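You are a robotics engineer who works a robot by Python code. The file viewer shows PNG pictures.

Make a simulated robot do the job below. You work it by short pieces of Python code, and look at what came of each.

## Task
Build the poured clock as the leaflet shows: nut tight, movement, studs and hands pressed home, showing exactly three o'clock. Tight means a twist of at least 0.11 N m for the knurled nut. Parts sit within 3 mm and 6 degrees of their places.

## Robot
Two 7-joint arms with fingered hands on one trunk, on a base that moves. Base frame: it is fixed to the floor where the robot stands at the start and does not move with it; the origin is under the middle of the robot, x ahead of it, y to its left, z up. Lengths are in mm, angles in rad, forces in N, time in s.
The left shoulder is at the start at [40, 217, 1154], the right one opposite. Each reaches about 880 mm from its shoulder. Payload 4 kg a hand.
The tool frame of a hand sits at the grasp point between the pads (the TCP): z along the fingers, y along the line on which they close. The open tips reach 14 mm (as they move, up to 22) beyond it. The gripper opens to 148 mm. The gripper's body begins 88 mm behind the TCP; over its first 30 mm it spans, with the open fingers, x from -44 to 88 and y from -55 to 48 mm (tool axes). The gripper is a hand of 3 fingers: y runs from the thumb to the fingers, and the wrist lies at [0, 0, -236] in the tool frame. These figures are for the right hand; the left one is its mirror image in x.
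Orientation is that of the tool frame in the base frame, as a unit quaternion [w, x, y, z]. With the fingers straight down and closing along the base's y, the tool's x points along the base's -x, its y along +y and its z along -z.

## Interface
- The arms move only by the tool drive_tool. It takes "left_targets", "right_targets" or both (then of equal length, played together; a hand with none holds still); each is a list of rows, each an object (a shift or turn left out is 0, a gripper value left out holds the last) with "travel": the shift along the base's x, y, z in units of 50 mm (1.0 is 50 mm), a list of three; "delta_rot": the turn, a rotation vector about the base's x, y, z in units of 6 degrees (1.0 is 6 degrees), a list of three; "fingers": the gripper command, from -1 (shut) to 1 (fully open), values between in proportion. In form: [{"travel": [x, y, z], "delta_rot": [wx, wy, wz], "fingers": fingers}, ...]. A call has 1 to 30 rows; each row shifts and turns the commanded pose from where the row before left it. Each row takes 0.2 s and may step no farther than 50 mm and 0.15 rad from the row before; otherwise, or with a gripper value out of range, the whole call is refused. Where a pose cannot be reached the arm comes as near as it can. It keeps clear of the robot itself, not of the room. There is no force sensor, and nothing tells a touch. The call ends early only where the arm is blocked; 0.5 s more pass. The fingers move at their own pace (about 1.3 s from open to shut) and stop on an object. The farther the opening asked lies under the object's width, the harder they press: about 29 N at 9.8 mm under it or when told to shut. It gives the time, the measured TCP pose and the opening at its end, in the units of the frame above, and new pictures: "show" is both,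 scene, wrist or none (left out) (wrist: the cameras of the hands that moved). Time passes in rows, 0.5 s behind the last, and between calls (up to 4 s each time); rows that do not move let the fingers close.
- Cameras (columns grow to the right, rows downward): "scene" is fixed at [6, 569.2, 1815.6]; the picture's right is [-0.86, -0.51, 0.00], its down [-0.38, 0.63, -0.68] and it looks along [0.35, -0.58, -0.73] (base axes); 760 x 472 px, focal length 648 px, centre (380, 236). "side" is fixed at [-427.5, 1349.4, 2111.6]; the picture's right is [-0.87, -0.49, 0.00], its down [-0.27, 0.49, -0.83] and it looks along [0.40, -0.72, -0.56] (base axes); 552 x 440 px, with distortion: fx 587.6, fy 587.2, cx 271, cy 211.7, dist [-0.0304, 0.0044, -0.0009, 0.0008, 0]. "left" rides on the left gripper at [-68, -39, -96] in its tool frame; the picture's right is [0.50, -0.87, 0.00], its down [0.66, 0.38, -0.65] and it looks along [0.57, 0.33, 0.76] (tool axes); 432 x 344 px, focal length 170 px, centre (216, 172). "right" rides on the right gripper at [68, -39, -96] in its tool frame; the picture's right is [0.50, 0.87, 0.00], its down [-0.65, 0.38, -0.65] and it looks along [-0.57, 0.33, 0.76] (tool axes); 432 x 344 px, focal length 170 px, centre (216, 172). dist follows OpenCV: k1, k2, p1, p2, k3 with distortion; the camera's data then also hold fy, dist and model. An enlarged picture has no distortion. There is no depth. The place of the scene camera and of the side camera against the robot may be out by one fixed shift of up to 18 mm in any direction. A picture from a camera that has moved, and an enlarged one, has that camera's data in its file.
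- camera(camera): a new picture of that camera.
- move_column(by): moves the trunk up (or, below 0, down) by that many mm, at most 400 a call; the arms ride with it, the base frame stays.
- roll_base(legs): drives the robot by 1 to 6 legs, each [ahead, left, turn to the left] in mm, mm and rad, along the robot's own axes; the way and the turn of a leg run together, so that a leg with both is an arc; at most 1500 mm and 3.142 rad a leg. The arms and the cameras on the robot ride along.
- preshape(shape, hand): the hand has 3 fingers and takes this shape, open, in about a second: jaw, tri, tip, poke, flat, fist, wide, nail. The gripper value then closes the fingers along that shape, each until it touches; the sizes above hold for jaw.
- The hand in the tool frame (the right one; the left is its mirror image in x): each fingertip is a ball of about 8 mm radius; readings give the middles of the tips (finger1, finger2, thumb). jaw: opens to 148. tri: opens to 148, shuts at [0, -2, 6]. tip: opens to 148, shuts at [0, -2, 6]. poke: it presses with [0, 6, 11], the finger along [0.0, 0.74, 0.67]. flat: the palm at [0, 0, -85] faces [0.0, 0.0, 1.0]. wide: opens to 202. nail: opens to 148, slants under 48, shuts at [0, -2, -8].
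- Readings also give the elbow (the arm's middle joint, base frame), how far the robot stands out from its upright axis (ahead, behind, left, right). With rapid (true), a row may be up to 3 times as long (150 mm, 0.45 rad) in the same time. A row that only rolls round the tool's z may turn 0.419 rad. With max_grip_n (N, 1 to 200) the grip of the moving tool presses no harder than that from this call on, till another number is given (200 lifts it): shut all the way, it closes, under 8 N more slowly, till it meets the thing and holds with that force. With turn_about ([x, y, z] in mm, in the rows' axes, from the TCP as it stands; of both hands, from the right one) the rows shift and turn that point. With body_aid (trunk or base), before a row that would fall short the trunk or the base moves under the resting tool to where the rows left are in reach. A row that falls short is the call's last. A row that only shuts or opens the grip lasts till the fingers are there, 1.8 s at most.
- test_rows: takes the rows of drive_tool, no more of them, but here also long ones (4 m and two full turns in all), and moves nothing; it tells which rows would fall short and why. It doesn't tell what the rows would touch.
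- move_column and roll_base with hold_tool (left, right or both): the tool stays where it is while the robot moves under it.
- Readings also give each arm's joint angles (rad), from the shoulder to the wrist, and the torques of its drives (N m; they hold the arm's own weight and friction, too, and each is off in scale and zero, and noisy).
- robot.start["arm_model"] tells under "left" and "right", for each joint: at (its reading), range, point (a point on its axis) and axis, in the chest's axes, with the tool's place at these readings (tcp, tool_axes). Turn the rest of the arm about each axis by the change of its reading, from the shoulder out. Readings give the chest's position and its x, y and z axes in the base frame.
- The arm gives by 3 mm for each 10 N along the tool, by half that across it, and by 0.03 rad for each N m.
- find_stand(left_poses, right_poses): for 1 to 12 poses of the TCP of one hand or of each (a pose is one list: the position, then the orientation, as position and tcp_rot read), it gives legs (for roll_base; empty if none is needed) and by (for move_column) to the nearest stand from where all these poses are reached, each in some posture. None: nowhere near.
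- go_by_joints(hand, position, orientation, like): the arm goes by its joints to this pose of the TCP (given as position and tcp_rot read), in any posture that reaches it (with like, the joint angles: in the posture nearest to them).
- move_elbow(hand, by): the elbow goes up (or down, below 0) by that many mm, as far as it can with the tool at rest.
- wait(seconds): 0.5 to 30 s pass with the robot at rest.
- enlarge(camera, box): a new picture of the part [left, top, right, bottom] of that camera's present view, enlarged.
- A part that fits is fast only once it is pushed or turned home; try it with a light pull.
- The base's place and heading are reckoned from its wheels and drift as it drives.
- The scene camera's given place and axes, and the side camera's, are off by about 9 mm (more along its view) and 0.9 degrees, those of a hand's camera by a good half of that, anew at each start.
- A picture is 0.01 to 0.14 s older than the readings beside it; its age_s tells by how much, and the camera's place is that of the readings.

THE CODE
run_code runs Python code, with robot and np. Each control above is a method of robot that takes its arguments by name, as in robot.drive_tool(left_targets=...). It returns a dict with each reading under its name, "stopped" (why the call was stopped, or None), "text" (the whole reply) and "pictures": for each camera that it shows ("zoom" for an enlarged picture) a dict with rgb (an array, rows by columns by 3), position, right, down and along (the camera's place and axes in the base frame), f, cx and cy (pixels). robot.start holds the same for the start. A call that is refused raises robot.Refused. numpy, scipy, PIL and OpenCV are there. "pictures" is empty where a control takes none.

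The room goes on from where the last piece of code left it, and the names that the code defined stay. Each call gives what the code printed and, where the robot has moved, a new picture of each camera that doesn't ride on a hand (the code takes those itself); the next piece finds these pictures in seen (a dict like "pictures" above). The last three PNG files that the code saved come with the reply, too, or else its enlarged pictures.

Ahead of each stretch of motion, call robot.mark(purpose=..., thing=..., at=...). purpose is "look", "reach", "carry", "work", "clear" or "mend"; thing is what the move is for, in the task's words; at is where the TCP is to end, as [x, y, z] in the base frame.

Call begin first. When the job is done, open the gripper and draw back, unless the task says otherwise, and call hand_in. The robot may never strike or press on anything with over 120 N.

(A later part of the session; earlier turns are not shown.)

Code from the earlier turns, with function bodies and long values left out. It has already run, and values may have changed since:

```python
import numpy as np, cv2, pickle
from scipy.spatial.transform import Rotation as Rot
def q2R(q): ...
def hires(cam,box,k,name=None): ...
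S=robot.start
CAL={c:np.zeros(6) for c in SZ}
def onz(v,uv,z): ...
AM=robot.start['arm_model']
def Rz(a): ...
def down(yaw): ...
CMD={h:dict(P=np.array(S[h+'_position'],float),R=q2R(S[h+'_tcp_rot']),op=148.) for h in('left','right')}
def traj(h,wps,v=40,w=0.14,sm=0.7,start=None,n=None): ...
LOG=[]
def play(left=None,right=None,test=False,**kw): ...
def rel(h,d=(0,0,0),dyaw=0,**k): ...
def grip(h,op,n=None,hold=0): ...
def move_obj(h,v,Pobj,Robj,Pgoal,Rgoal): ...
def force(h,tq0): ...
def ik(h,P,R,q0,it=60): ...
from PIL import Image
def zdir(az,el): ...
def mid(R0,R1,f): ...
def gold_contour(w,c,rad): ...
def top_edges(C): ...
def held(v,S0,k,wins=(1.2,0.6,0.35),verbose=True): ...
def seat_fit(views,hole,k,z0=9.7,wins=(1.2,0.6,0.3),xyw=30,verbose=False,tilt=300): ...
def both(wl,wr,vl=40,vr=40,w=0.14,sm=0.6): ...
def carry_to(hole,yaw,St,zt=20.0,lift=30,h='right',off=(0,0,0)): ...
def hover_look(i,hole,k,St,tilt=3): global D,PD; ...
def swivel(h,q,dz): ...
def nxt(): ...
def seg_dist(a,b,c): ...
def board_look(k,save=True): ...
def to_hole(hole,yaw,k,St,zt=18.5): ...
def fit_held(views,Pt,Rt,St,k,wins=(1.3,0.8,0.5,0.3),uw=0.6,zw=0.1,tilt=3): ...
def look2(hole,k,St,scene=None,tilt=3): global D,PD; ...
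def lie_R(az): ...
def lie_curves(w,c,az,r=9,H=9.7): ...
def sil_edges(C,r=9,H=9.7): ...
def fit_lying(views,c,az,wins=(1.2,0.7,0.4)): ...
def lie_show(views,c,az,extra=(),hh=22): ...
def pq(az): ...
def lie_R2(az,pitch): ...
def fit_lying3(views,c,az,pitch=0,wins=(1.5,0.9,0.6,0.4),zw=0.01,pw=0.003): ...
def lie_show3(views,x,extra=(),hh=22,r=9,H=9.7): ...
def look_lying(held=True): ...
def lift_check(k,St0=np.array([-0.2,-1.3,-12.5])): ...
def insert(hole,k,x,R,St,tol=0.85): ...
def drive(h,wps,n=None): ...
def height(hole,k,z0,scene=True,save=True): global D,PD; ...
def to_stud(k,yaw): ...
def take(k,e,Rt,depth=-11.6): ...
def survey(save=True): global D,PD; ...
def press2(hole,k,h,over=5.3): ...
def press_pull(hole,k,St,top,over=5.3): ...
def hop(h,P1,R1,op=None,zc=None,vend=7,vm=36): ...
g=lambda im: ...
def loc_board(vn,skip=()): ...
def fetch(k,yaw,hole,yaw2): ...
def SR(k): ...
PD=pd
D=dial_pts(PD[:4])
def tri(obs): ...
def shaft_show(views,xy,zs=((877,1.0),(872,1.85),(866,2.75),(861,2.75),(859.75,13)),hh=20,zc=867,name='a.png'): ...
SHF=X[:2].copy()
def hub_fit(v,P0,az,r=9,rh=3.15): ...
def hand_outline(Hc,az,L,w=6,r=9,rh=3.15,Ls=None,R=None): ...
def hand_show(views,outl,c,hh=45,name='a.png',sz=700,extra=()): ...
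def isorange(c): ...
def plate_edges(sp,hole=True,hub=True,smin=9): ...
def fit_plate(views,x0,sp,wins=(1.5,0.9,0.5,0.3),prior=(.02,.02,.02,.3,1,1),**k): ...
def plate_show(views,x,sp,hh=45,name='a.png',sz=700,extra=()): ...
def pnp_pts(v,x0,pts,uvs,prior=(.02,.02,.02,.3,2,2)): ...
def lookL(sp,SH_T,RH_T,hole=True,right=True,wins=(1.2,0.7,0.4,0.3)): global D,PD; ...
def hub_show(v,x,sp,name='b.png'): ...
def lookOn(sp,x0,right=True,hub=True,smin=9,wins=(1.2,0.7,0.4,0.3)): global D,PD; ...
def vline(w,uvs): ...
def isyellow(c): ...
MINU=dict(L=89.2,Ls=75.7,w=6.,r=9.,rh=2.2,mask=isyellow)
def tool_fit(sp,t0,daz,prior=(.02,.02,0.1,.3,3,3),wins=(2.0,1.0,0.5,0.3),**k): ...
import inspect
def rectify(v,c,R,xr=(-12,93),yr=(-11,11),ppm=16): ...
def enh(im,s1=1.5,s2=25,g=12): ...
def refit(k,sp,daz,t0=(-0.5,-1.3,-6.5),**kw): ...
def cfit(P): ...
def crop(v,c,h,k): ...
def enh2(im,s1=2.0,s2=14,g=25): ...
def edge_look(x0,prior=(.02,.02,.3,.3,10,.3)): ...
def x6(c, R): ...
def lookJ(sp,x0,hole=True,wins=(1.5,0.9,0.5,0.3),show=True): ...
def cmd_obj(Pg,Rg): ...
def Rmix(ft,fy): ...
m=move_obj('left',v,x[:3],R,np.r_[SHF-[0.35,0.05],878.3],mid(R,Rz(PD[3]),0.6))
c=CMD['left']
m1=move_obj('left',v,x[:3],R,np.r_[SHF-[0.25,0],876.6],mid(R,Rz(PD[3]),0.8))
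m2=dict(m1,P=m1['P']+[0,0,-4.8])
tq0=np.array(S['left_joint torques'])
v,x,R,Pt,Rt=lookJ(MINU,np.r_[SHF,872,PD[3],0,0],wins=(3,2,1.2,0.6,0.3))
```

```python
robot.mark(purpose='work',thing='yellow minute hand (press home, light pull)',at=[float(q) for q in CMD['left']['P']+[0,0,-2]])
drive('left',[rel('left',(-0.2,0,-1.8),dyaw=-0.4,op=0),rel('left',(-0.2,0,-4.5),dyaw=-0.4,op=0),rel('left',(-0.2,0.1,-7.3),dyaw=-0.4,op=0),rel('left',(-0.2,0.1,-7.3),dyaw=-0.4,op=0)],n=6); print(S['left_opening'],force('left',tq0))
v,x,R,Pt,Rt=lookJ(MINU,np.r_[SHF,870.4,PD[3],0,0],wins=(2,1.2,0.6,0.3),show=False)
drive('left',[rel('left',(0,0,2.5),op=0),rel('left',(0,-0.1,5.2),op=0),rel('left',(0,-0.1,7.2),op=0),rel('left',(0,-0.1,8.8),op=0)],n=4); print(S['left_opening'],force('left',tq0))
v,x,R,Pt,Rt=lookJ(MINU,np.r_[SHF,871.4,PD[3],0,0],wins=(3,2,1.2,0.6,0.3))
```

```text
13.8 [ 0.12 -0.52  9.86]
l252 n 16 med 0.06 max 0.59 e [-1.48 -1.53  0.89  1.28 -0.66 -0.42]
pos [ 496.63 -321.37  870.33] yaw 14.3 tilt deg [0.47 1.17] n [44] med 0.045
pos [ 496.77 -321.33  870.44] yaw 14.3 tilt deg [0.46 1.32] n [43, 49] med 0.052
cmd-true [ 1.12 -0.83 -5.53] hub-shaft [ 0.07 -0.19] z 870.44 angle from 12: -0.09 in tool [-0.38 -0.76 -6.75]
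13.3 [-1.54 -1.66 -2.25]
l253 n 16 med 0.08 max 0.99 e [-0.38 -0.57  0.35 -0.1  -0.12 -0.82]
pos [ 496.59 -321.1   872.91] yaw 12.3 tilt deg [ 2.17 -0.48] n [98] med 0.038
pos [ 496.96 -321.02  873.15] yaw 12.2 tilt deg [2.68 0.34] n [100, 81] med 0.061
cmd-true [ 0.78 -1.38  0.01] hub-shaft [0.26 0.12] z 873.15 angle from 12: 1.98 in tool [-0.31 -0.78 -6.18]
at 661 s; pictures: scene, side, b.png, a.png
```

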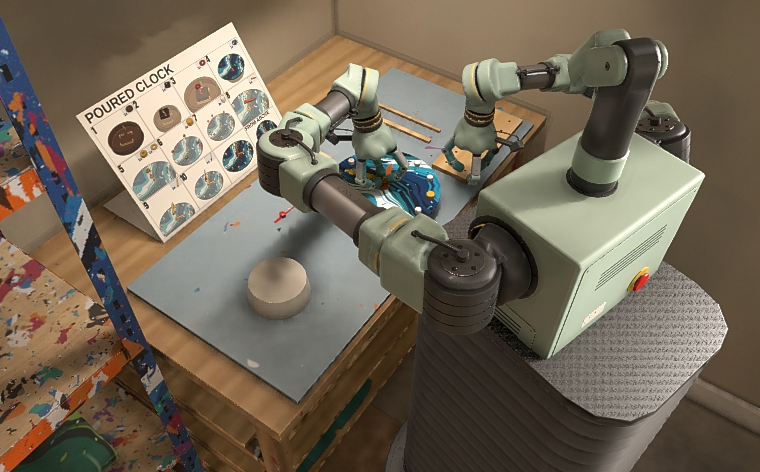

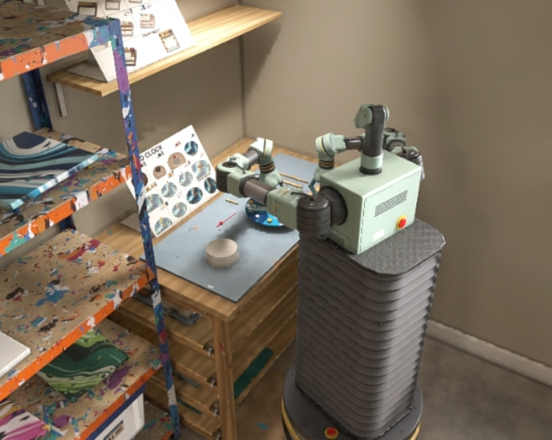

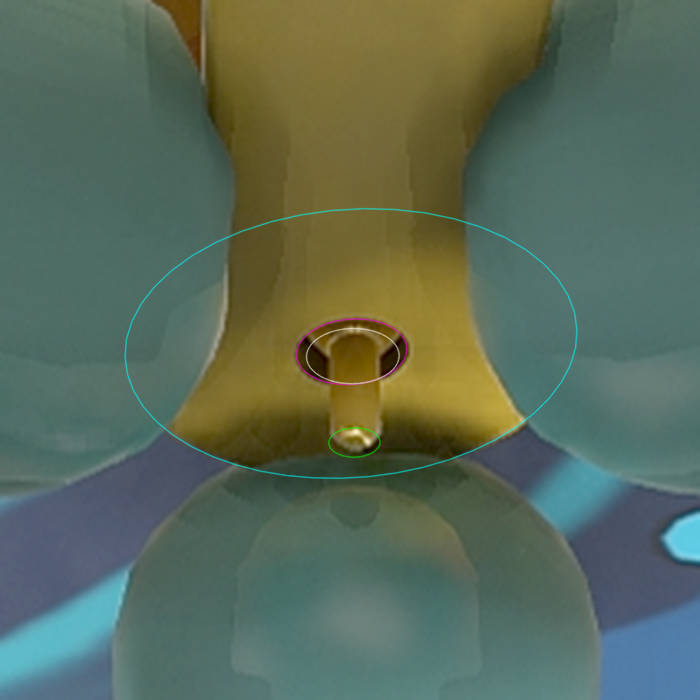

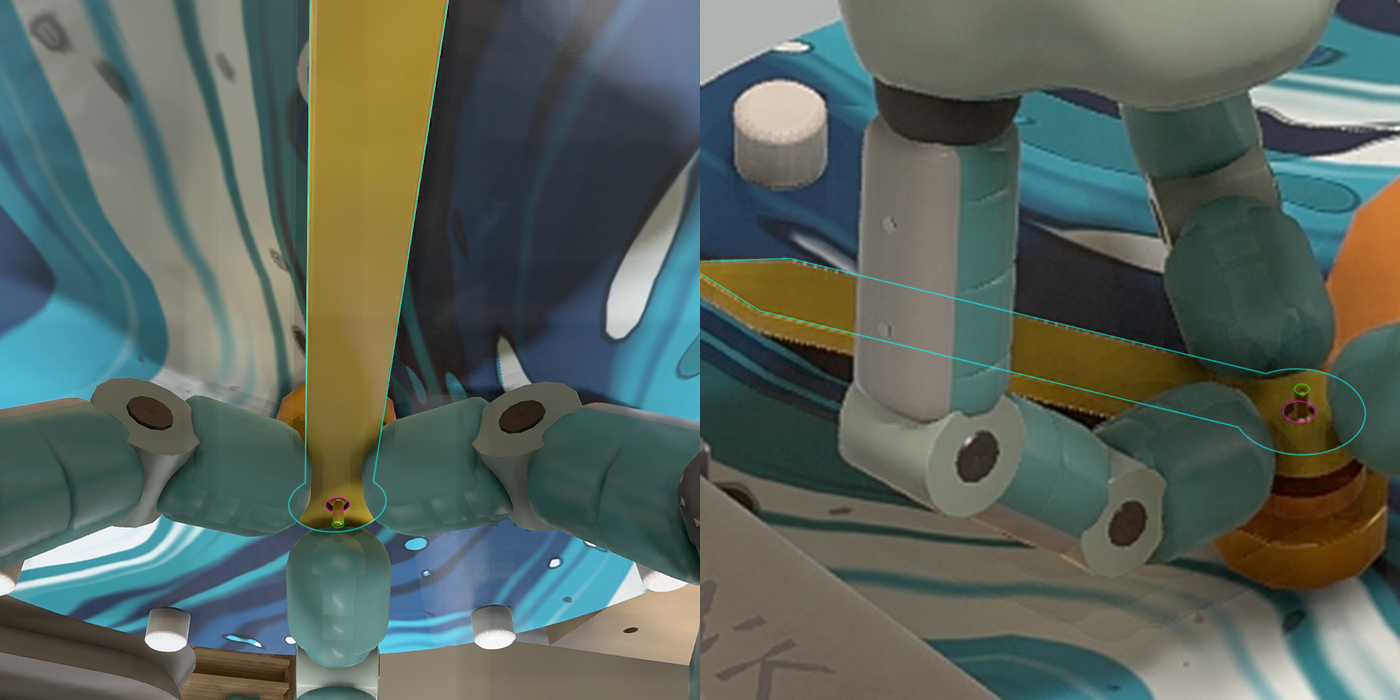

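```python
lf=hires('scene',[70,15,300,250],6); im=lf['rgb']; Image.fromarray(im[750:1400,300:1380]).save('a.png')
for h in ['left','right']:
    am=robot.start['arm_model'][h]
    print(h,[j['range'] for j in am['joints']] if 'joints' in am else am)
print({k:(np.round(np.linalg.norm(v_[:2]-PD[:2]),1)) for k,v_ in D.items()})
print(CMD, S['left_joint angles'],S['right_joint angles'])
```

```text
left {'at': [1.90136, 0.17069, -1.57045, 1.6085, -1.89246, 1.97222, -0.77231], 'range': [[-1.15192, 2.96706], [-0.40143, 2.56563], [-2.56563, 2.56563], [0.03491, 2.51327], [-2.86234, 2.86234], [-2.86234, 2.86234], [-3.00197, 3.00197]], 'point': [[36.5, 147.8, -2.4], [36.5, 217.9, -2.5], [138.5, 236.6, 32.8], [381.4, 250.5, 117.0], [420.7, 166.4, 130.7], [444.3, -20.8, 139.2], [444.6, -20.9, 84.2]], 'axis': [[0.0, -1.0, 0.0012], [-0.3274, 0.0011, 0.9449], [-0.9312, -0.1702, -0.3225], [0.3275, -0.0014, -0.9449], [-0.1251, 0.9911, -0.0448], [0.6172, 0.6053, 0.5027], [-0.0054, 0.0013, 1.0]], 'slides': [False, False, False, False, False, False, False], 'tcp': [445.6, -21.2, -96.5], 'tool_axes': [[-1.0, -0.0006, -0.0054], [-0.0005, 1.0, -0.0013], [0.0054, -0.0013, -1.0]]}
right {'at': [1.78949, 0.43808, 1.12225, 1.93208, 0.41085, 2.30174, -1.72648], 'range': [[-1.15192, 2.96706], [-0.40143, 2.56563], [-2.56563, 2.56563], [0.03491, 2.51327], [-2.86234, 2.86234], [-2.86234, 2.86234], [-3.00197, 3.00197]], 'point': [[36.5, -145.0, -2.0], [36.5, -215.2, -2.0], [133.3, -261.6, 19.9], [345.1, -394.5, 81.2], [298.2, -469.6, 112.4], [156.5, -585.4, 159.2], [156.8, -585.5, 104.2]], 'axis': [[0.0, -1.0, 0.0012], [0.2199, -0.0012, -0.9755], [0.8834, -0.4239, 0.1997], [0.0187, -0.3938, -0.919], [-0.7503, -0.6131, 0.2474], [-0.1318, -0.8561, -0.4997], [0.0051, -0.0014, -1.0]], 'slides': [False, False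, False, False, False, False, False], 'tcp': [157.7, -585.7, -76.5], 'tool_axes': [[-1.0, 0.0001, -0.0051], [0.0001, 1.0, -0.0014], [0.0051, -0.0014, -1.0]]}
{'dc': np.float64(0.0), 'dp': np.float64(60.0), 'd1': np.float64(105.0), 'd2': np.float64(105.0), 'd3': np.float64(105.0), 'd4': np.float64(105.0), 'd5': np.float64(105.0), 'd6': np.float64(105.0), 'd7': np.float64(105.0), 'd8': np.float64(105.0), 'd9': np.float64(105.0), 'd10': np.float64(105.0), 'd11': np.float64(105.0), 'd12': np.float64(105.0)}
{'left': {'P': array([ 495.65, -322.52,  867.28]), 'R': array([[-0.69, -0.69, -0.21],
       [-0.69,  0.72, -0.08],
       [ 0.21,  0.09, -0.97]]), 'op': 0}, 'right': {'P': array([ 350., -440.,  865.]), 'R': array([[-0.88,  0.47,  0.  ],
       [ 0.47,  0.88,  0.  ],
       [ 0.  ,  0.  , -1.  ]]), 'op': np.float64(26.0)}} [1.524, 0.157, -1.665, 1.346, -1.871, 1.656, 0.22] [1.225, 0.806, -1.286, 2.183, 2.126, -2.152, 0.642]
at 661 s; pictures: a.png
```

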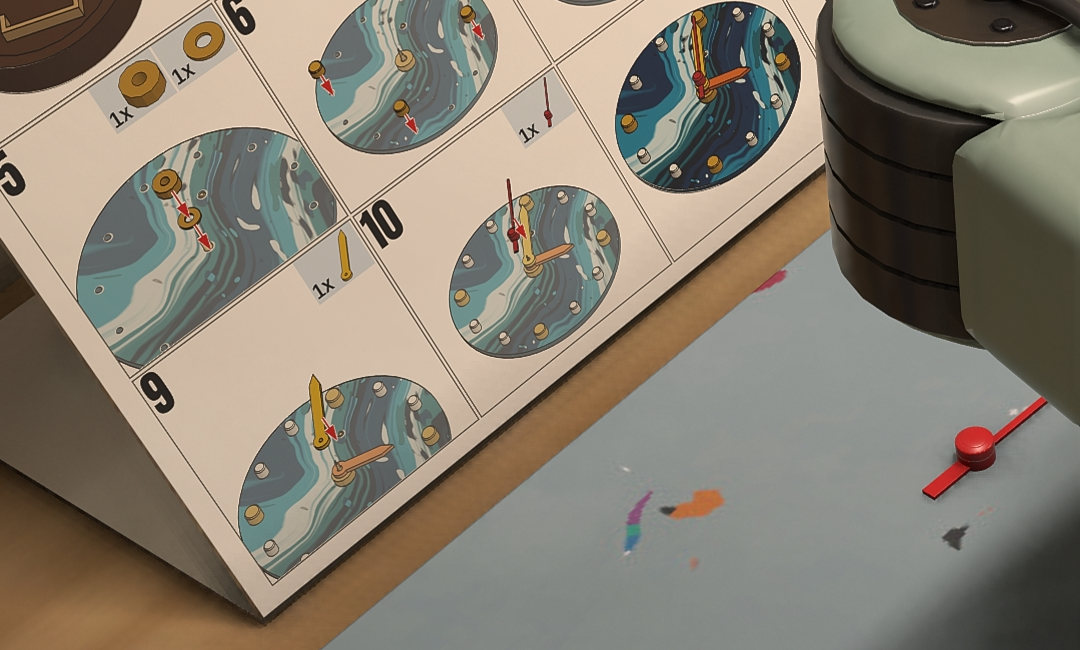

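```python
def bq(a):
    a=np.radians(a); return np.array([np.cos(a),np.sin(a),0]),np.array([-np.sin(a),np.cos(a),0])
def sim(h,wps,q0,start):
    t=traj(h,wps,start=start); q=np.array(q0,float); rg=np.array(AM[h]['range']); worst=9; zmin=1e9; out=[]
    for p in t:
        q,pts,e=ik(h,p['P'],p['R'],q); worst=min(worst,np.minimum(q-rg[:,0],rg[:,1]-q).min()); zmin=min(zmin,pts[3:,2].min()); out.append((q.copy(),pts.copy(),e))
    return t,out,worst,zmin
def lrows(h,wps,start=None):
    c=start or CMD[h]; rows=[]
    for p in wps:
        rows.append({'travel':((p['P']-c['P'])/50).tolist(),'delta_rot':(Rot.from_matrix(p['R']@c['R'].T).as_rotvec()/np.radians(6)).tolist()}); c=p
    return rows
b14,q14=bq(14.2)
for al,H in [(-20,(500,-200,960)),(0,(480,-220,960)),(14,(470,-230,960)),(-20,(450,-220,970))]:
    b_,q_=bq(al); H=np.array(H,float)
    RL=Rot.from_rotvec(b_*-np.pi/2).as_matrix()@down(al+30); RRt=Rot.from_rotvec(b_*np.pi/2).as_matrix()@down(al)
    wl=[dict(P=np.r_[SHF,900],R=down(44)),dict(P=H+30*q_,R=RL)]
    wr=[dict(P=np.r_[SHF+60*b14[:2],890],R=down(14.2)),dict(P=np.r_[SHF+60*b14[:2],851],R=down(14.2)),dict(P=np.r_[SHF+60*b14[:2],890],R=down(14.2)),dict(P=H+60*b_+8*q_,R=RRt)]
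    print('---',al,H)
    for h,w_ in [('left',wl),('right',wr)]:
        t,out,worst,zmin=sim(h,w_,S[h+'_joint angles'],CMD[h]); print(h,'q',np.round(out[-1][0],2),'margin %.2f'%worst,'elbow',np.round(out[-1][1][3]),'zmin %.0f'%zmin,'err %.3f'%max(o[2] for o in out))
        txt=robot.test_rows(**{h+'_targets':lrows(h,w_)})['text']; print('   ',[l for l in txt.split('\n') if 'reach' in l or 'short' in l][:3])
```

```text
--- -20 [ 500. -200.  960.]
left q [ 0.66  0.86 -0.81  1.7  -0.88  1.13 -1.29] margin 0.54 elbow [410. 263. 961.] zmin 950 err 0.000
    ['every row is in reach']
right q [ 0.59  0.03 -0.27  1.47  2.1  -1.56 -0.63] margin 0.39 elbow [ 217. -413.  863.] zmin 863 err 0.000
    ['right hand would fall short: row 1, 2, 3, 4 (row 1: the arm would meet the other arm; short by 96.0 mm and 0.279 rad; another posture of the arm reaches the last pose; with body_aid the robot looks for a place from which the rows are in reach)']
--- 0 [ 480. -220.  960.]
left q [ 1.33  1.05 -1.97  2.12 -1.95 -0.5   0.7 ] margin 0.29 elbow [ 447.  291. 1089.] zmin 960 err 0.000
    ['every row is in reach']
right q [ 0.79  0.06 -0.42  1.12  2.54 -1.91 -0.69] margin 0.33 elbow [ 265. -437.  914.] zmin 910 err 0.000
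    ['right hand would fall short: row 1, 2, 3, 4 (row 1: the arm would meet the other arm; short by 96.0 mm and 0.279 rad; another posture of the arm reaches the last pose; with body_aid the robot looks for a place from which the rows are in reach)']
--- 14 [ 470. -230.  960.]
left q [ 0.42  0.95 -0.93  2.34 -3.27  0.23  1.41] margin -0.40 elbow [360. 303. 946.] zmin 938 err 0.000
    ['every row is in reach']
right q [ 0.96  0.02 -0.59  0.79  2.87 -2.23 -0.69] margin -0.01 elbow [ 304. -432.  963.] zmin 944 err 0.000
    ['right hand would fall short: row 1, 2, 3, 4 (row 1: the arm would meet the other arm; short by 96.0 mm and 0.279 rad; another posture of the arm reaches the last pose; with body_aid the robot looks for a place from which the rows are in reach)']
--- -20 [ 450. -220.  970.]
left q [ 0.6   0.87 -0.81  1.91 -0.91  0.93 -1.13] margin 0.44 elbow [399. 270. 954.] zmin 948 err 0.000
    ['every row is in reach']
right q [ 0.5   0.13 -0.26  1.69  2.14 -1.56 -0.52] margin 0.39 elbow [ 179. -437.  845.] zmin 845 err 0.000
    ['right hand would fall short: row 1, 2, 3, 4 (row 1: the arm would meet the other arm; short by 96.0 mm and 0.279 rad; another posture of the arm reaches the last pose; with body_aid the robot looks for a place from which the rows are in reach)']
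at 661 s; pictures: scene, side
```

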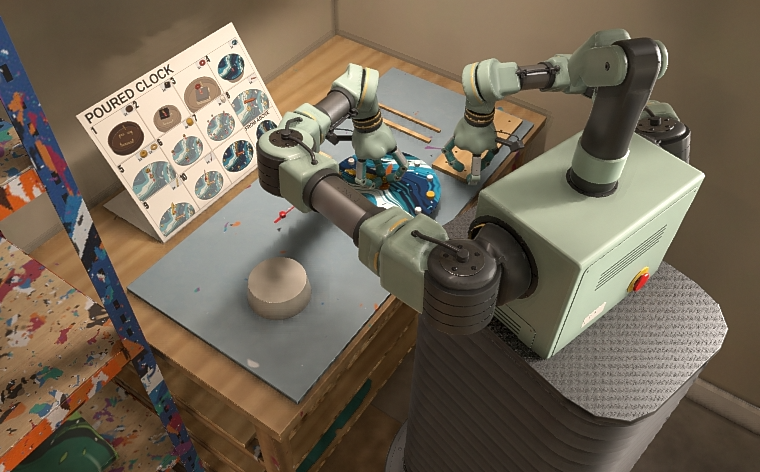

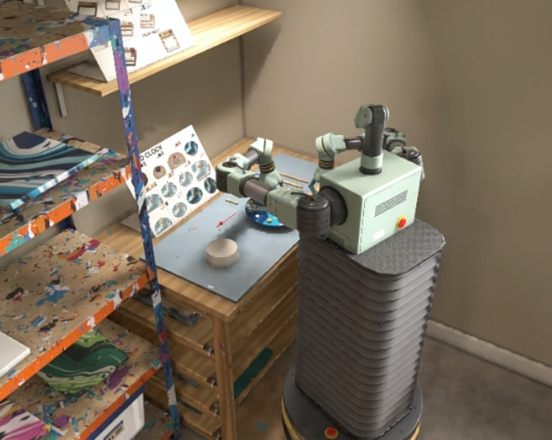

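```python
last=None
for r_ in LOG:
    if 'left_position' not in r_: continue
    zl=q2R(r_['left_tcp_rot'])[:,2]; zr=q2R(r_['right_tcp_rot'])[:,2]
    if zl[2]>-0.8 or zr[2]>-0.8:
        print(r_['t'],'L',r_['left_position'],np.round(zl,2),np.round(r_['left_joint angles'],2),r_['left_elbow'])
        print('      R',r_['right_position'],np.round(zr,2),np.round(r_['right_joint angles'],2),r_['right_elbow'])
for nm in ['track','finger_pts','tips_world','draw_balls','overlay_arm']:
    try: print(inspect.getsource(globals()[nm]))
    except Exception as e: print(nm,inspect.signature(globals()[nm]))
```

```text
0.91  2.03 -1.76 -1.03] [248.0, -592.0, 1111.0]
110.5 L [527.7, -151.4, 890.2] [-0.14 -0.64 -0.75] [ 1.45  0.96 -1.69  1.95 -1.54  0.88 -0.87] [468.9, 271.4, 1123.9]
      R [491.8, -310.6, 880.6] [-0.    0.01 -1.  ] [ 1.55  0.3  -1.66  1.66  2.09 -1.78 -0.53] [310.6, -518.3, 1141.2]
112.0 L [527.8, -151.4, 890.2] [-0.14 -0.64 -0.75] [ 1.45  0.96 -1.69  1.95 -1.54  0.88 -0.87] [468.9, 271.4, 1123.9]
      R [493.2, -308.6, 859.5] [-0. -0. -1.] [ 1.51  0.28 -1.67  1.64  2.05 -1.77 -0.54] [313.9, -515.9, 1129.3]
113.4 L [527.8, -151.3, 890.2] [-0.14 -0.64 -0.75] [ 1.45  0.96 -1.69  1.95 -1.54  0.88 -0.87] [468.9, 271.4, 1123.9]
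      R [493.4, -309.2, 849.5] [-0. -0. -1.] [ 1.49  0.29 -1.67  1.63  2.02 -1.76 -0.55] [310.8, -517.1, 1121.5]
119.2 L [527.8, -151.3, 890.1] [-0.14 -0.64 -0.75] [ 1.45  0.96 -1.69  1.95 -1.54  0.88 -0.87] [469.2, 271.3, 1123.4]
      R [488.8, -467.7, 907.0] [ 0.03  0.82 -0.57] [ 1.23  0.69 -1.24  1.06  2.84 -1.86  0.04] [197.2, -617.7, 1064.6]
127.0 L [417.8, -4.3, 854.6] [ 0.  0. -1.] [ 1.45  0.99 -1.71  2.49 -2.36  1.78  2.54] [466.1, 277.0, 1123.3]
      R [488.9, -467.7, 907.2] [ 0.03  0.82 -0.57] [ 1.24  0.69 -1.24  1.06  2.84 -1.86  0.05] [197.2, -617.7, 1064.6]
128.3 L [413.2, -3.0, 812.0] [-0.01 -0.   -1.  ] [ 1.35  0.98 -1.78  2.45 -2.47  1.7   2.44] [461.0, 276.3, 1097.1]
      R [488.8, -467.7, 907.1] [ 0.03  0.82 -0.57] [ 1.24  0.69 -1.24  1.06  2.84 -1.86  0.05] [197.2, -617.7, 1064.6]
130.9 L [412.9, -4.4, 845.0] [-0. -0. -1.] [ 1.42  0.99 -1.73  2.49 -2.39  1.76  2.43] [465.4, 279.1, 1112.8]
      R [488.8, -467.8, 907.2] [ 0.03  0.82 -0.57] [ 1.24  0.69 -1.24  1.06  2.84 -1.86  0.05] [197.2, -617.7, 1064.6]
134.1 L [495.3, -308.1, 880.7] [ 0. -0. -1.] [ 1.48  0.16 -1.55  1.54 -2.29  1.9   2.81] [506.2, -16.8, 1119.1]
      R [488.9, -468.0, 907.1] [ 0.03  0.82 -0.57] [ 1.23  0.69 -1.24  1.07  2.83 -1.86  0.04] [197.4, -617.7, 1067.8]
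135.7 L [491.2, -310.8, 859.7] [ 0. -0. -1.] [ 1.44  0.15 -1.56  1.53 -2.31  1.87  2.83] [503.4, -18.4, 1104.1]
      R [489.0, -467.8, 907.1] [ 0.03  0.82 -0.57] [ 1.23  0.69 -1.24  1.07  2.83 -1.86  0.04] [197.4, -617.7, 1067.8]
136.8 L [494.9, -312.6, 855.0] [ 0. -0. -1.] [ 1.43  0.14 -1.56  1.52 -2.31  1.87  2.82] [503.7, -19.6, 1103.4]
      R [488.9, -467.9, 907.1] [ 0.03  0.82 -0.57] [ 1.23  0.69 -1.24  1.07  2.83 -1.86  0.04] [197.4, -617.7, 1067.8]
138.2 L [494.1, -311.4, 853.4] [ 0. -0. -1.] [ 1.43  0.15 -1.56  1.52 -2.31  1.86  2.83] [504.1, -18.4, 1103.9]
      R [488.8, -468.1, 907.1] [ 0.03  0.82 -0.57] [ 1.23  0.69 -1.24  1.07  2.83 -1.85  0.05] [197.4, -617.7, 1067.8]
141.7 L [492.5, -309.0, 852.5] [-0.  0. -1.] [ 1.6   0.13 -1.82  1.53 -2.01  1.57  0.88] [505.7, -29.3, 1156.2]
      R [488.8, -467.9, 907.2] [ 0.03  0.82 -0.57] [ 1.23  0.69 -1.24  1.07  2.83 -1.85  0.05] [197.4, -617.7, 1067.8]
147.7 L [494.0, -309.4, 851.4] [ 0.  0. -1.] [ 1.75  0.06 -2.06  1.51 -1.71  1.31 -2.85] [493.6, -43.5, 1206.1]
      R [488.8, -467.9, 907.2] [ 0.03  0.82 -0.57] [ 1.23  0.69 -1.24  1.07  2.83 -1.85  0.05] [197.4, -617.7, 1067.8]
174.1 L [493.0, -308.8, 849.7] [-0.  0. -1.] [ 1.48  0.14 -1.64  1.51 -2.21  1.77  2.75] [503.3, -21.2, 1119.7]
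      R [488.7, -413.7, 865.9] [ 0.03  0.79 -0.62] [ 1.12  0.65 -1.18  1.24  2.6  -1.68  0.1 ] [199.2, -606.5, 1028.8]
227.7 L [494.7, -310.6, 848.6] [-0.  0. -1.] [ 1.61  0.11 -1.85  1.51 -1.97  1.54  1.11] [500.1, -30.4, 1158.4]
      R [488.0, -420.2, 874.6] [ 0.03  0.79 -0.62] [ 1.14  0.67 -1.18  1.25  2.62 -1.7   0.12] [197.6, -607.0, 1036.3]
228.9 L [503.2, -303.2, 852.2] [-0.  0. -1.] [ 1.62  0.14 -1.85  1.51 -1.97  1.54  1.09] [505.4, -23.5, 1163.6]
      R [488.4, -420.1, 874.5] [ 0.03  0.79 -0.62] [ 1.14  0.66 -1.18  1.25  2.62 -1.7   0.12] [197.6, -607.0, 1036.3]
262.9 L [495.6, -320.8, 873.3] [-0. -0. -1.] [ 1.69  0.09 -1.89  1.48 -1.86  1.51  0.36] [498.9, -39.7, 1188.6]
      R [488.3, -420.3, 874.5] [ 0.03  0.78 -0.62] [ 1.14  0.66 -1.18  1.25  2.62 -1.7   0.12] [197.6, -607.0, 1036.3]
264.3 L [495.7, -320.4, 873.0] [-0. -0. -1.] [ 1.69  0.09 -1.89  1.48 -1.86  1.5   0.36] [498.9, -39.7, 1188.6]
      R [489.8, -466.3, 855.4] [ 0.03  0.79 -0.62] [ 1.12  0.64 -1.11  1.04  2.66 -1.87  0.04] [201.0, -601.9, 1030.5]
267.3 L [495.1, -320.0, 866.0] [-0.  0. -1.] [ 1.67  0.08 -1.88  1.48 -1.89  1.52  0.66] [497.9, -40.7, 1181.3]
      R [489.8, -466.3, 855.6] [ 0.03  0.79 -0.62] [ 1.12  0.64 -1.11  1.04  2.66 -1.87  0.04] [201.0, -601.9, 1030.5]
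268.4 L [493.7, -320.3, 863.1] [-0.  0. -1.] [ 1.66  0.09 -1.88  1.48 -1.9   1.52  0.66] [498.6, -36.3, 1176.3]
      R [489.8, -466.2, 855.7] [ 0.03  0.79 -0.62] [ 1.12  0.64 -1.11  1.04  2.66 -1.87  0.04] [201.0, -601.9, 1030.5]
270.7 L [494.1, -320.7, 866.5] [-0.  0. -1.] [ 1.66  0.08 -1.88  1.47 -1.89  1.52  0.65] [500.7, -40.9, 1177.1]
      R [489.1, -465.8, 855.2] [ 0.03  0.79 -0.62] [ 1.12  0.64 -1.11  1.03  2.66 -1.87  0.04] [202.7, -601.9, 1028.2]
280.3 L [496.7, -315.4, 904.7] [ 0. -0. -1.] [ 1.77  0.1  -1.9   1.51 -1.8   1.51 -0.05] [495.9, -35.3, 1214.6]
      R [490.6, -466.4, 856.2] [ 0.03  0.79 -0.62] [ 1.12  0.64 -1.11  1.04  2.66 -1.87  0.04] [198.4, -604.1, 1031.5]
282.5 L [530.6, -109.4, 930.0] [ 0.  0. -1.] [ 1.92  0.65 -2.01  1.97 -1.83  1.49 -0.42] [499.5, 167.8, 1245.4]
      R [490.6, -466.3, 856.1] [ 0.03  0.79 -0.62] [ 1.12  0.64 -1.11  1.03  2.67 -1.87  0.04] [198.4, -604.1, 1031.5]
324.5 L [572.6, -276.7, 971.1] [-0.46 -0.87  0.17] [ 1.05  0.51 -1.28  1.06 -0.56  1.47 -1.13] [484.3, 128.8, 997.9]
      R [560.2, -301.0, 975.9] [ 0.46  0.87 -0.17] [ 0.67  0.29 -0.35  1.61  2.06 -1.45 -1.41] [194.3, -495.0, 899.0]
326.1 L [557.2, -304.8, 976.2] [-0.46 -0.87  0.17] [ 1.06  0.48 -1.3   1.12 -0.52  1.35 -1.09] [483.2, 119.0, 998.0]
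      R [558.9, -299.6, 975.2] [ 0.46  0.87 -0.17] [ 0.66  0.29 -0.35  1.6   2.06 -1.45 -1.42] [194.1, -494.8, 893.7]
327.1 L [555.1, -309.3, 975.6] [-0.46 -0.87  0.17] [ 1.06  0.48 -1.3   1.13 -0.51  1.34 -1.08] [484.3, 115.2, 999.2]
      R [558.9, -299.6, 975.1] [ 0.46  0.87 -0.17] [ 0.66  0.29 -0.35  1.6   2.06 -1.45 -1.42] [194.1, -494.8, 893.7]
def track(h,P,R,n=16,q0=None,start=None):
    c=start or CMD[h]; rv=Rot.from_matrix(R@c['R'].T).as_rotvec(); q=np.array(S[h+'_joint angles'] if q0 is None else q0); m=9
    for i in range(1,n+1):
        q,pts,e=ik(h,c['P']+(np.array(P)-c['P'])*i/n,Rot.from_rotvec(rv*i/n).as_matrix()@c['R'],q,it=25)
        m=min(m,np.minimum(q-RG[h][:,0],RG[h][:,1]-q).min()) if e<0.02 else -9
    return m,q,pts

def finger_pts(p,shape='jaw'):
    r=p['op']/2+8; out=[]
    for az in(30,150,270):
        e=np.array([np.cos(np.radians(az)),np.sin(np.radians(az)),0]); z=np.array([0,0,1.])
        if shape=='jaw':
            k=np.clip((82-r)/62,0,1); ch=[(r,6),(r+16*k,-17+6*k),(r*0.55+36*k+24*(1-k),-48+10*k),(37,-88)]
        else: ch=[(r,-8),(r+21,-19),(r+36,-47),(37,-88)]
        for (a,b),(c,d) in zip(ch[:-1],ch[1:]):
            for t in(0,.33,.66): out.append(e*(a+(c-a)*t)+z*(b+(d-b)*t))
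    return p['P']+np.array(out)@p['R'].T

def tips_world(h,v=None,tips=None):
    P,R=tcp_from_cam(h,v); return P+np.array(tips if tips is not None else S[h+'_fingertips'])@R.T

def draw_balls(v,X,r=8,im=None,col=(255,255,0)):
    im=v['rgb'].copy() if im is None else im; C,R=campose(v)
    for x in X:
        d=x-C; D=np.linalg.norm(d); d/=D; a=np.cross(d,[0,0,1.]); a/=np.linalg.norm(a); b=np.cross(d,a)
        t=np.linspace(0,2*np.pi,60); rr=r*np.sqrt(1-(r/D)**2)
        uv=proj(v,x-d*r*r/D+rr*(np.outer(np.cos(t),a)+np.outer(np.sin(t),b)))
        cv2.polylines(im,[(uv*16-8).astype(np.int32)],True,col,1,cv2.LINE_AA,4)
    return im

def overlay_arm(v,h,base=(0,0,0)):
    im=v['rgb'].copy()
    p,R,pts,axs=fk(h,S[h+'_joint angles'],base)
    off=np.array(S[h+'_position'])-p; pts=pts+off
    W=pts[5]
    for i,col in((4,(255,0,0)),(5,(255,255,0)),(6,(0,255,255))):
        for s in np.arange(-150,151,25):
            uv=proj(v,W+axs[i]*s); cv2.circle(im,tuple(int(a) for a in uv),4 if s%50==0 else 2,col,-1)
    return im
at 661 s; pictures: none, as the robot has not moved
```

```python
def caps(P,R,op):
    r=op/2+8; X=[];Rr=[]
    for az in(30,150,270):
        e=np.array([np.cos(np.radians(az)),np.sin(np.radians(az)),0]); ch=[(r,-10.7,8),(r+21,-21.7,10.5),(r+36,-49,11),(37,-88,11)]
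        for (a,b,r0),(c,d,r1) in zip(ch[:-1],ch[1:]):
            for t_ in np.arange(0,1,0.1): X.append(e*(a+(c-a)*t_)+np.array([0,0,b+(d-b)*t_])); Rr.append(r0+(r1-r0)*t_)
    return P+np.array(X)@R.T,np.array(Rr)
def clear(A,B): return (np.linalg.norm(A[0][:,None]-B[0][None],axis=2)-A[1][:,None]-B[1][None]).min()
# plate frame: blade +x, old top +z, mid-plane z=0
for xg in (56,60,63,66):
    row=[]
    for pit in (0,6,11):
        for dl in (0,8):
            Rr_=Rot.from_rotvec([0,-np.radians(pit),0]).as_matrix()@down(-60)
            cen=np.array([xg,-4.4,0]); Pr=cen-Rr_@np.array([0,0,-10.7])
            Fl=Rot.from_rotvec([np.pi,0,0]).as_matrix(); Rl_=Fl@down(30+dl); Pl=Fl@np.array([0,0,2])-Rl_@np.array([0,0,-8.3])
            row.append(round(clear(caps(Pr,Rr_,19.3),caps(Pl,Rl_,24)),1))
    print(xg,row)
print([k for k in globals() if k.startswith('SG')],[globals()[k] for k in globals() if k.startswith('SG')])
print(CAL['right'],CAL['left'])
```

```text
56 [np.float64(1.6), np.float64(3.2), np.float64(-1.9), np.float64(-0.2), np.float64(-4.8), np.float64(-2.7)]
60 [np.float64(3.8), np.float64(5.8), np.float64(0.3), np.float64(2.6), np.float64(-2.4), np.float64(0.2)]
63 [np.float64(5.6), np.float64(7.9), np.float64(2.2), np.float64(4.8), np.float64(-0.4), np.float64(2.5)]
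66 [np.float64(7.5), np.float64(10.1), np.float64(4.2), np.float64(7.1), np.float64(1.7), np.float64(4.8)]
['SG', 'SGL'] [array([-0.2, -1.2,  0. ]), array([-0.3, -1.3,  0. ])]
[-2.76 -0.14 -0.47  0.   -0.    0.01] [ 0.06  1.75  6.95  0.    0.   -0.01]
at 661 s; pictures: none, as the robot has not moved
```

```python
XG=63.
def Ry_(d): return Rot.from_rotvec([0,np.radians(d),0]).as_matrix()
FL=Rot.from_rotvec([np.pi,0,0]).as_matrix()
R_R_in_plate=Ry_(-11)@down(-60); P_R_in_plate=np.array([XG,-4.4,-2])-R_R_in_plate@np.array([0,0,-10.7])     # plate frame: origin at old top's hub centre
R_L_in_plate=FL@Ry_(-6)@down(36); P_L_in_plate=np.array([0,0,-4.])-R_L_in_plate@np.array([-0.6,-1.4,-8.8])
print('clearance',clear(caps(P_R_in_plate,R_R_in_plate,19.3),caps(P_L_in_plate,R_L_in_plate,24)))
def pass_frame(al,roll=80):
    b_,q_=bq(al); return Rot.from_rotvec(b_*np.radians(roll)).as_matrix()@Rz(np.radians(al))
for al,H in [(-17,(510,-250,970)),(-17,(510,-220,970)),(-10,(500,-240,970)),(-25,(510,-240,975))]:
    H=np.array(H,float); RP=pass_frame(al)
    PR,RRt=H+RP@P_R_in_plate,RP@R_R_in_plate; PL,RL=H+RP@P_L_in_plate,RP@R_L_in_plate
    wl=[dict(P=np.r_[SHF,905],R=down(44)),dict(P=PL-RL[:,2]*120,R=RL),dict(P=PL,R=RL)]
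    G=np.r_[SHF+XG*b14[:2],0]
    wr=[dict(P=G+[0,0,880],R=down(-45.8)),dict(P=G+[0,0,849],R=down(-45.8)),dict(P=G+[0,0,890],R=down(-45.8)),dict(P=PR,R=RRt)]
    print('---',al,H,np.round(RRt[:,2],2),np.round(RL[:,2],2),np.round(PR),np.round(PL))
    for h,w_ in [('left',wl),('right',wr)]:
        t,out,worst,zmin=sim(h,w_,S[h+'_joint angles'],CMD[h]); print(h,'q',np.round(out[-1][0],2),'margin %.2f'%worst,'elbow',np.round(out[-1][1][3]),'wrist',np.round(out[-1][1][5]),'zmin %.0f'%zmin,'err %.3f'%max(o[2] for o in out))
    wl2=[wl[0],wl[1],wl[1],wl[1],wl[1],wl[2]]; wr2=[CMD['right'],CMD['right']]+wr
    wr2=[CMD['right'],CMD['right'],wr[0],wr[1],wr[2],wr[3],wr[3]]; wl2=[wl[0],wl[1],wl[1],wl[1],wl[1],wl[1],wl[2]]
    txt=robot.test_rows(left_targets=lrows('left',wl2),right_targets=lrows('right',wr2))['text']; print('   ',[l for l in txt.split('\n') if 'reach' in l or 'short' in l][:3])
```

```text
clearance 3.713940505659597
--- -17 [ 510. -250.  970.] [ 0.47  0.87 -0.17] [-0.19 -0.97  0.17] [ 576. -258.  963.] [ 508. -255.  970.]
left q [ 0.57  0.66 -0.77  1.75 -0.83  0.79 -1.11] margin 0.50 elbow [399. 206. 908.] wrist [552. -27. 929.] zmin 901 err 0.000
right q [ 0.71  0.3  -0.54  1.57  2.   -1.22  0.46] margin 0.39 elbow [ 210. -505.  901.] wrist [ 466. -463. 1004.] zmin 901 err 0.000
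    ['every row is in reach']
--- -17 [ 510. -220.  970.] [ 0.47  0.87 -0.17] [-0.19 -0.97  0.17] [ 576. -228.  963.] [ 508. -225.  970.]
left q [ 0.54  0.74 -0.76  1.77 -0.75  0.82 -1.17] margin 0.48 elbow [393. 233. 918.] wrist [552.   3. 929.] zmin 909 err 0.000
right q [ 0.7   0.25 -0.57  1.61  1.92 -1.19  0.5 ] margin 0.39 elbow [ 215. -489.  894.] wrist [ 466. -433. 1004.] zmin 894 err 0.000
    ['every row is in reach']
--- -10 [ 500. -240.  970.] [ 0.36  0.92 -0.17] [-0.07 -0.98  0.17] [ 566. -240.  963.] [ 499. -245.  970.]
left q [ 0.48  0.71 -0.75  1.9  -0.81  0.56 -1.04] margin 0.38 elbow [380. 230. 903.] wrist [515. -13. 929.] zmin 898 err 0.000
right q [ 0.75  0.27 -0.57  1.5   2.13 -1.33  0.41] margin 0.39 elbow [ 223. -499.  908.] wrist [ 482. -456. 1004.] zmin 908 err 0.000
    ['every row is in reach']
--- -25 [ 510. -240.  975.] [ 0.58  0.8  -0.17] [-0.32 -0.93  0.17] [ 574. -257.  968.] [ 508. -244.  975.]
left q [ 0.65  0.66 -0.81  1.64 -0.82  1.02 -1.2 ] margin 0.54 elbow [417. 200. 922.] wrist [583. -25. 934.] zmin 913 err 0.000
right q [ 0.65  0.31 -0.54  1.73  1.76 -1.09  0.63] margin 0.38 elbow [ 192. -504.  887.] wrist [ 437. -444. 1009.] zmin 887 err 0.000
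    ['every row is in reach']
at 661 s; pictures: scene, side
```

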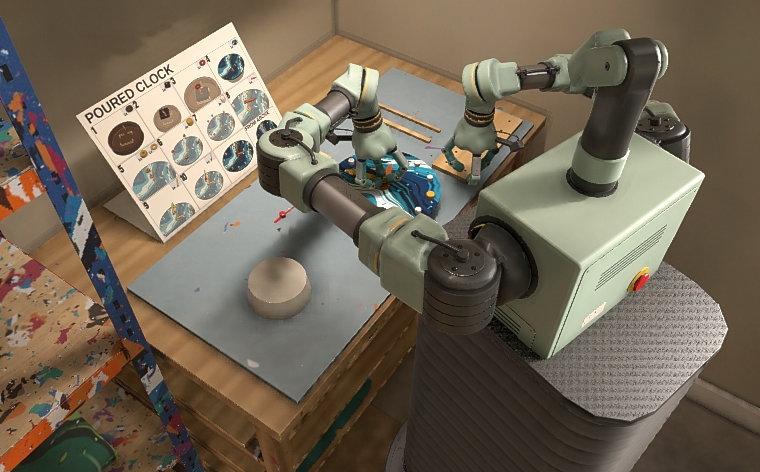

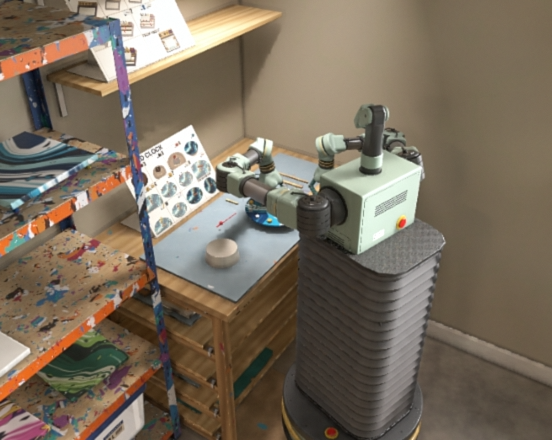

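```python
robot.mark(purpose='mend',thing='yellow minute hand (does not catch; turn it over)',at=[float(q) for q in CMD['left']['P']+[0,0,-2.5]])
drive('left',[rel('left',(0,0,-2.6),op=0)])
grip('left',25)
x0=np.r_[SHF+[0.4,0],871.4,PD[3],np.radians(11)*np.array([-np.sin(PD[3]),np.cos(PD[3])])]
v,x,R,Pt,Rt=lookJ(MINU,x0,wins=(4,2.5,1.2,0.6,0.3))
```

```text
l254 n 15 med 0.07 max 0.87 e [-0.1   0.02  0.53 -0.56 -0.48 -0.5 ]
pos [ 497.59 -321.    871.37] yaw 18.1 tilt deg [-1.98  8.96] n [133] med 0.018
pos [ 497.1  -321.15  870.99] yaw 18.1 tilt deg [-1.81  8.86] n [131, 109] med 0.054
cmd-true [ 0.82 -2.37 -0.09] hub-shaft [ 0.4  -0.02] z 870.99 angle from 12: -3.85 in tool [ 0.42 -1.68 -6.47]
at 663 s; pictures: scene, side, b.png, a.png
```

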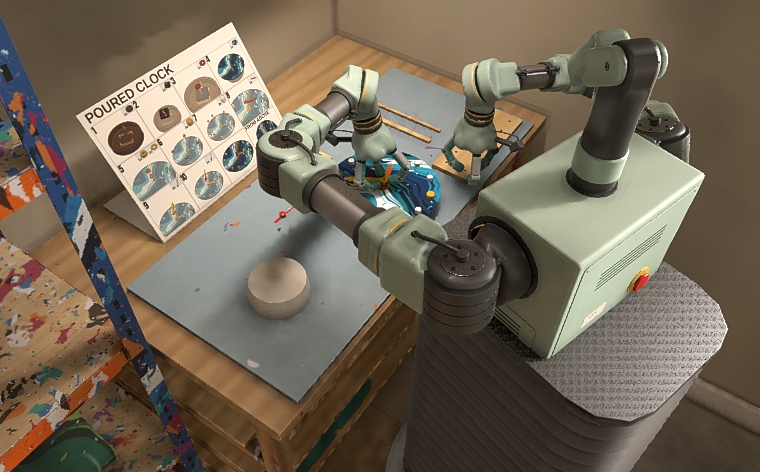

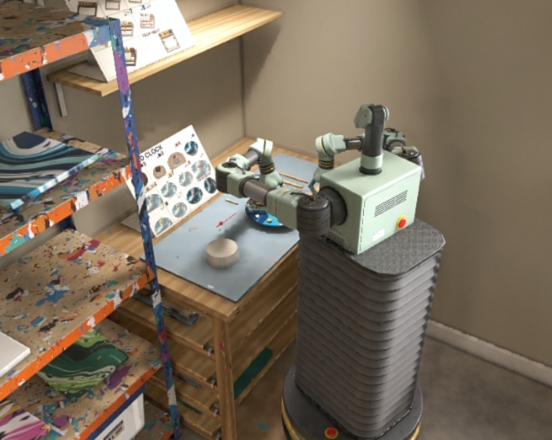

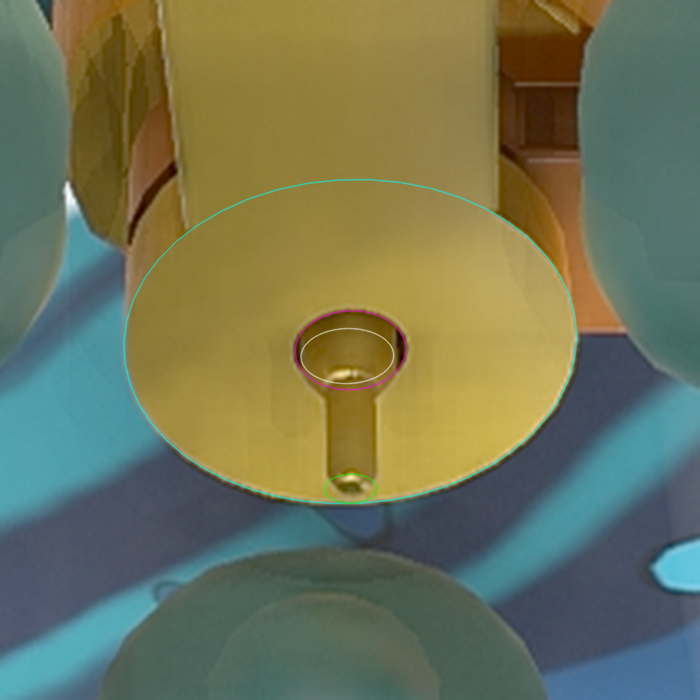

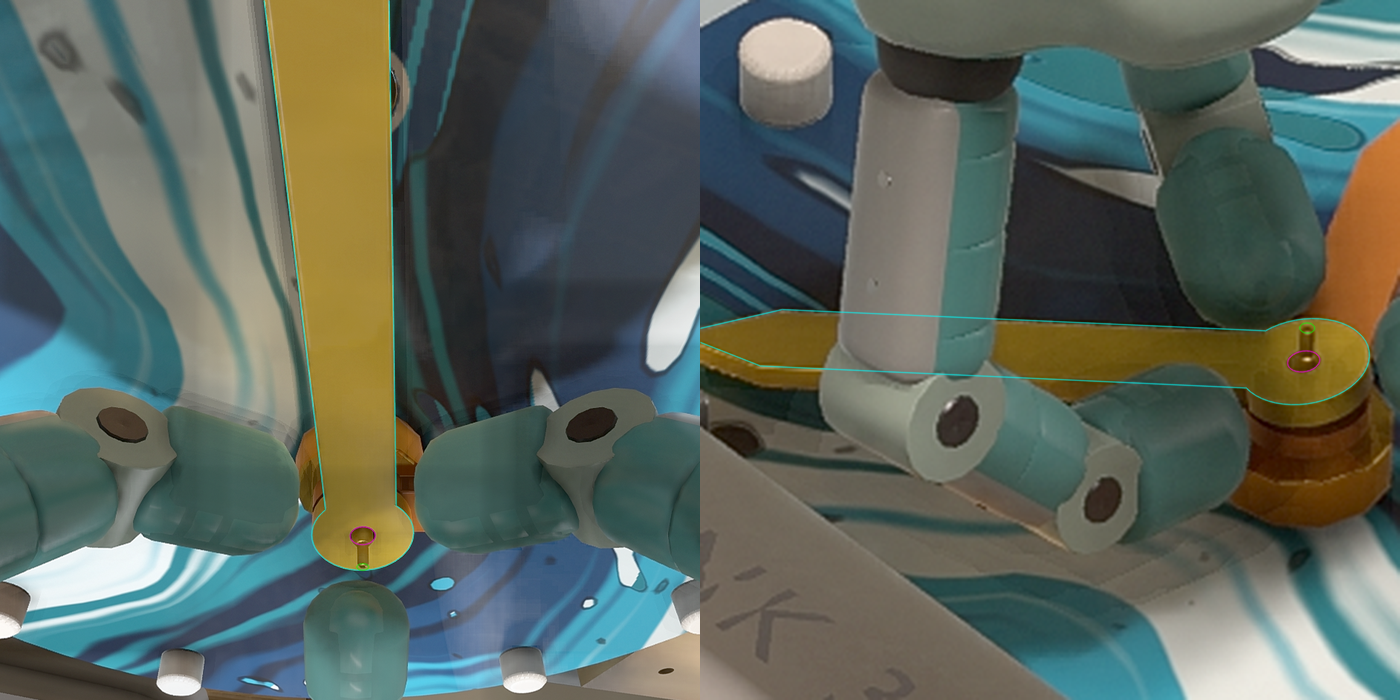

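```python
XP,RPl=x.copy(),R.copy(); azP=np.degrees(XP[3]); bP,qP=bq(azP)
RG_R=Rot.from_rotvec(qP*np.radians(3)).as_matrix()@down(azP-60)
cenR=XP[:3]+RPl@np.array([XG,-4.4,-2]); cenR[2]=860.1
PG_R=cenR-RG_R@np.array([-0.2,-1.2,-10.7]); print(PG_R)
R_R_in_plate=RPl.T@RG_R; P_R_in_plate=RPl.T@(PG_R-XP[:3])
HP=np.array([512,-262,990.]); RP=pass_frame(-22,86)
PL,RL=HP+RP@P_L_in_plate,RP@R_L_in_plate; PLw=PL-RL[:,2]*115
cl=CMD['left']; cr=CMD['right']
wl=[dict(P=cl['P']+[0,0,12],v=12,op=25),dict(P=cl['P']+[3,12,42],R=mid(cl['R'],RL,0.08),v=26),dict(P=PLw,R=RL,v=40,w=0.13,op=25)]
tl=traj('left',wl,sm=0.7)
P1=PG_R+[0,0,20]; u=np.r_[(P1-cr['P'])[:2],0]; u/=np.linalg.norm(u)
wr=[dict(P=np.r_[cr['P'][:2],893]+u*35,R=mid(cr['R'],RG_R,0.15),v=24,op=28),dict(P=np.r_[P1[:2],893]-u*14,R=mid(cr['R'],RG_R,0.97),v=34,op=34),dict(P=P1+[0,0,6],R=RG_R,v=15),dict(P=P1,v=8)]
tr=[dict(cr)]*6+traj('right',wr,sm=0.6); print(len(tl),len(tr))
n=max(len(tl),len(tr)); TL=tl+[tl[-1]]*(n-len(tl)); TR=tr+[tr[-1]]*(n-len(tr))
def body(p):
    X,r_=caps(p['P'],p['R'],p['op']); B=p['P']+np.array([[0,0,-z] for z in (110,150,190,236)])@p['R'].T
    return np.r_[X,B],np.r_[r_,[80,65,60,60]]
print([round(clear(body(a),body(b))) for a,b in zip(TL,TR)])
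print('left low',[round((body(a)[0][:,2]-body(a)[1]).min()) for a in TL])
print(play(tl,tr,test=True))
```

```text
[ 557.4  -305.17  849.37]
16 18
[51, 55, 68, 86, 107, 123, 133, 136, 133, 123, 111, 97, 85, 77, 72, 70, 68, 67]
left low [868, 879, 895, 905, 908, 909, 910, 912, 913, 915, 914, 914, 908, 901, 896, 894, 894, 894]
True
at 663 s; pictures: scene, side
```

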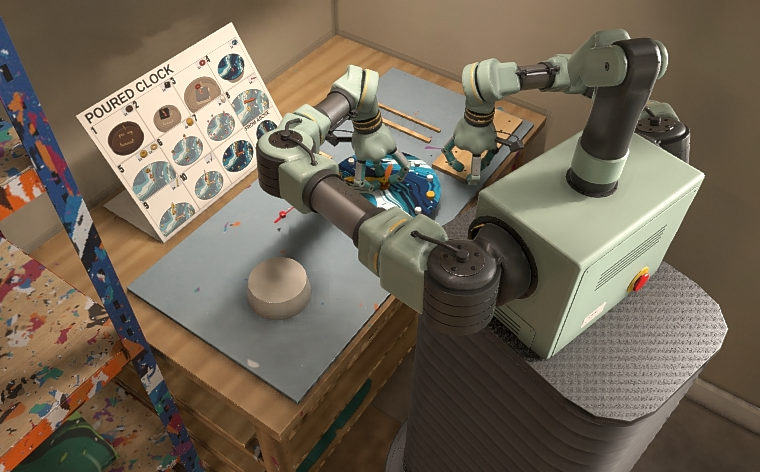

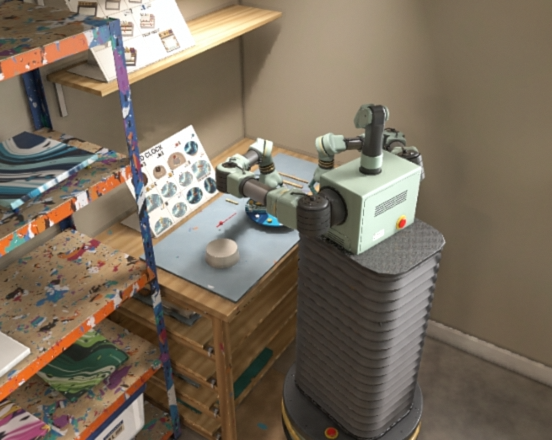

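```python
q=np.array(S['left_joint angles'])
for a in tl:
    q,pts,e=ik('left',a['P'],a['R'],q)
print(np.round(q,2),np.round(pts[3]),np.round(pts[5]))
sf=hires('scene',[0,0,760,472],1)
post=np.array([660,256.])
# heights at which the post is seen at the two beam joints, then the beams' far ends at those heights
for j,e_ in [((130,350),(0,437)),((55,172),(0,200))]:
    zs=np.arange(300,1700,5.); P_=np.array([onz(sf,j,z) for z in zs]); i_=np.argmin(np.linalg.norm(P_[:,:2]-post,axis=1)); print(j,P_[i_],onz(sf,e_,zs[i_]))
```

```text
[ 0.61  0.85 -0.67  1.65 -0.88  1.17 -1.17] [404. 262. 952.] [606.  70. 965.]
(130, 350) [664.35 266.82 850.  ] [721.39 487.71 850.  ]
(55, 172) [ 657.43  255.17 1260.  ] [ 673.64  325.08 1260.  ]
at 663 s; pictures: 7764_zoom.png
```

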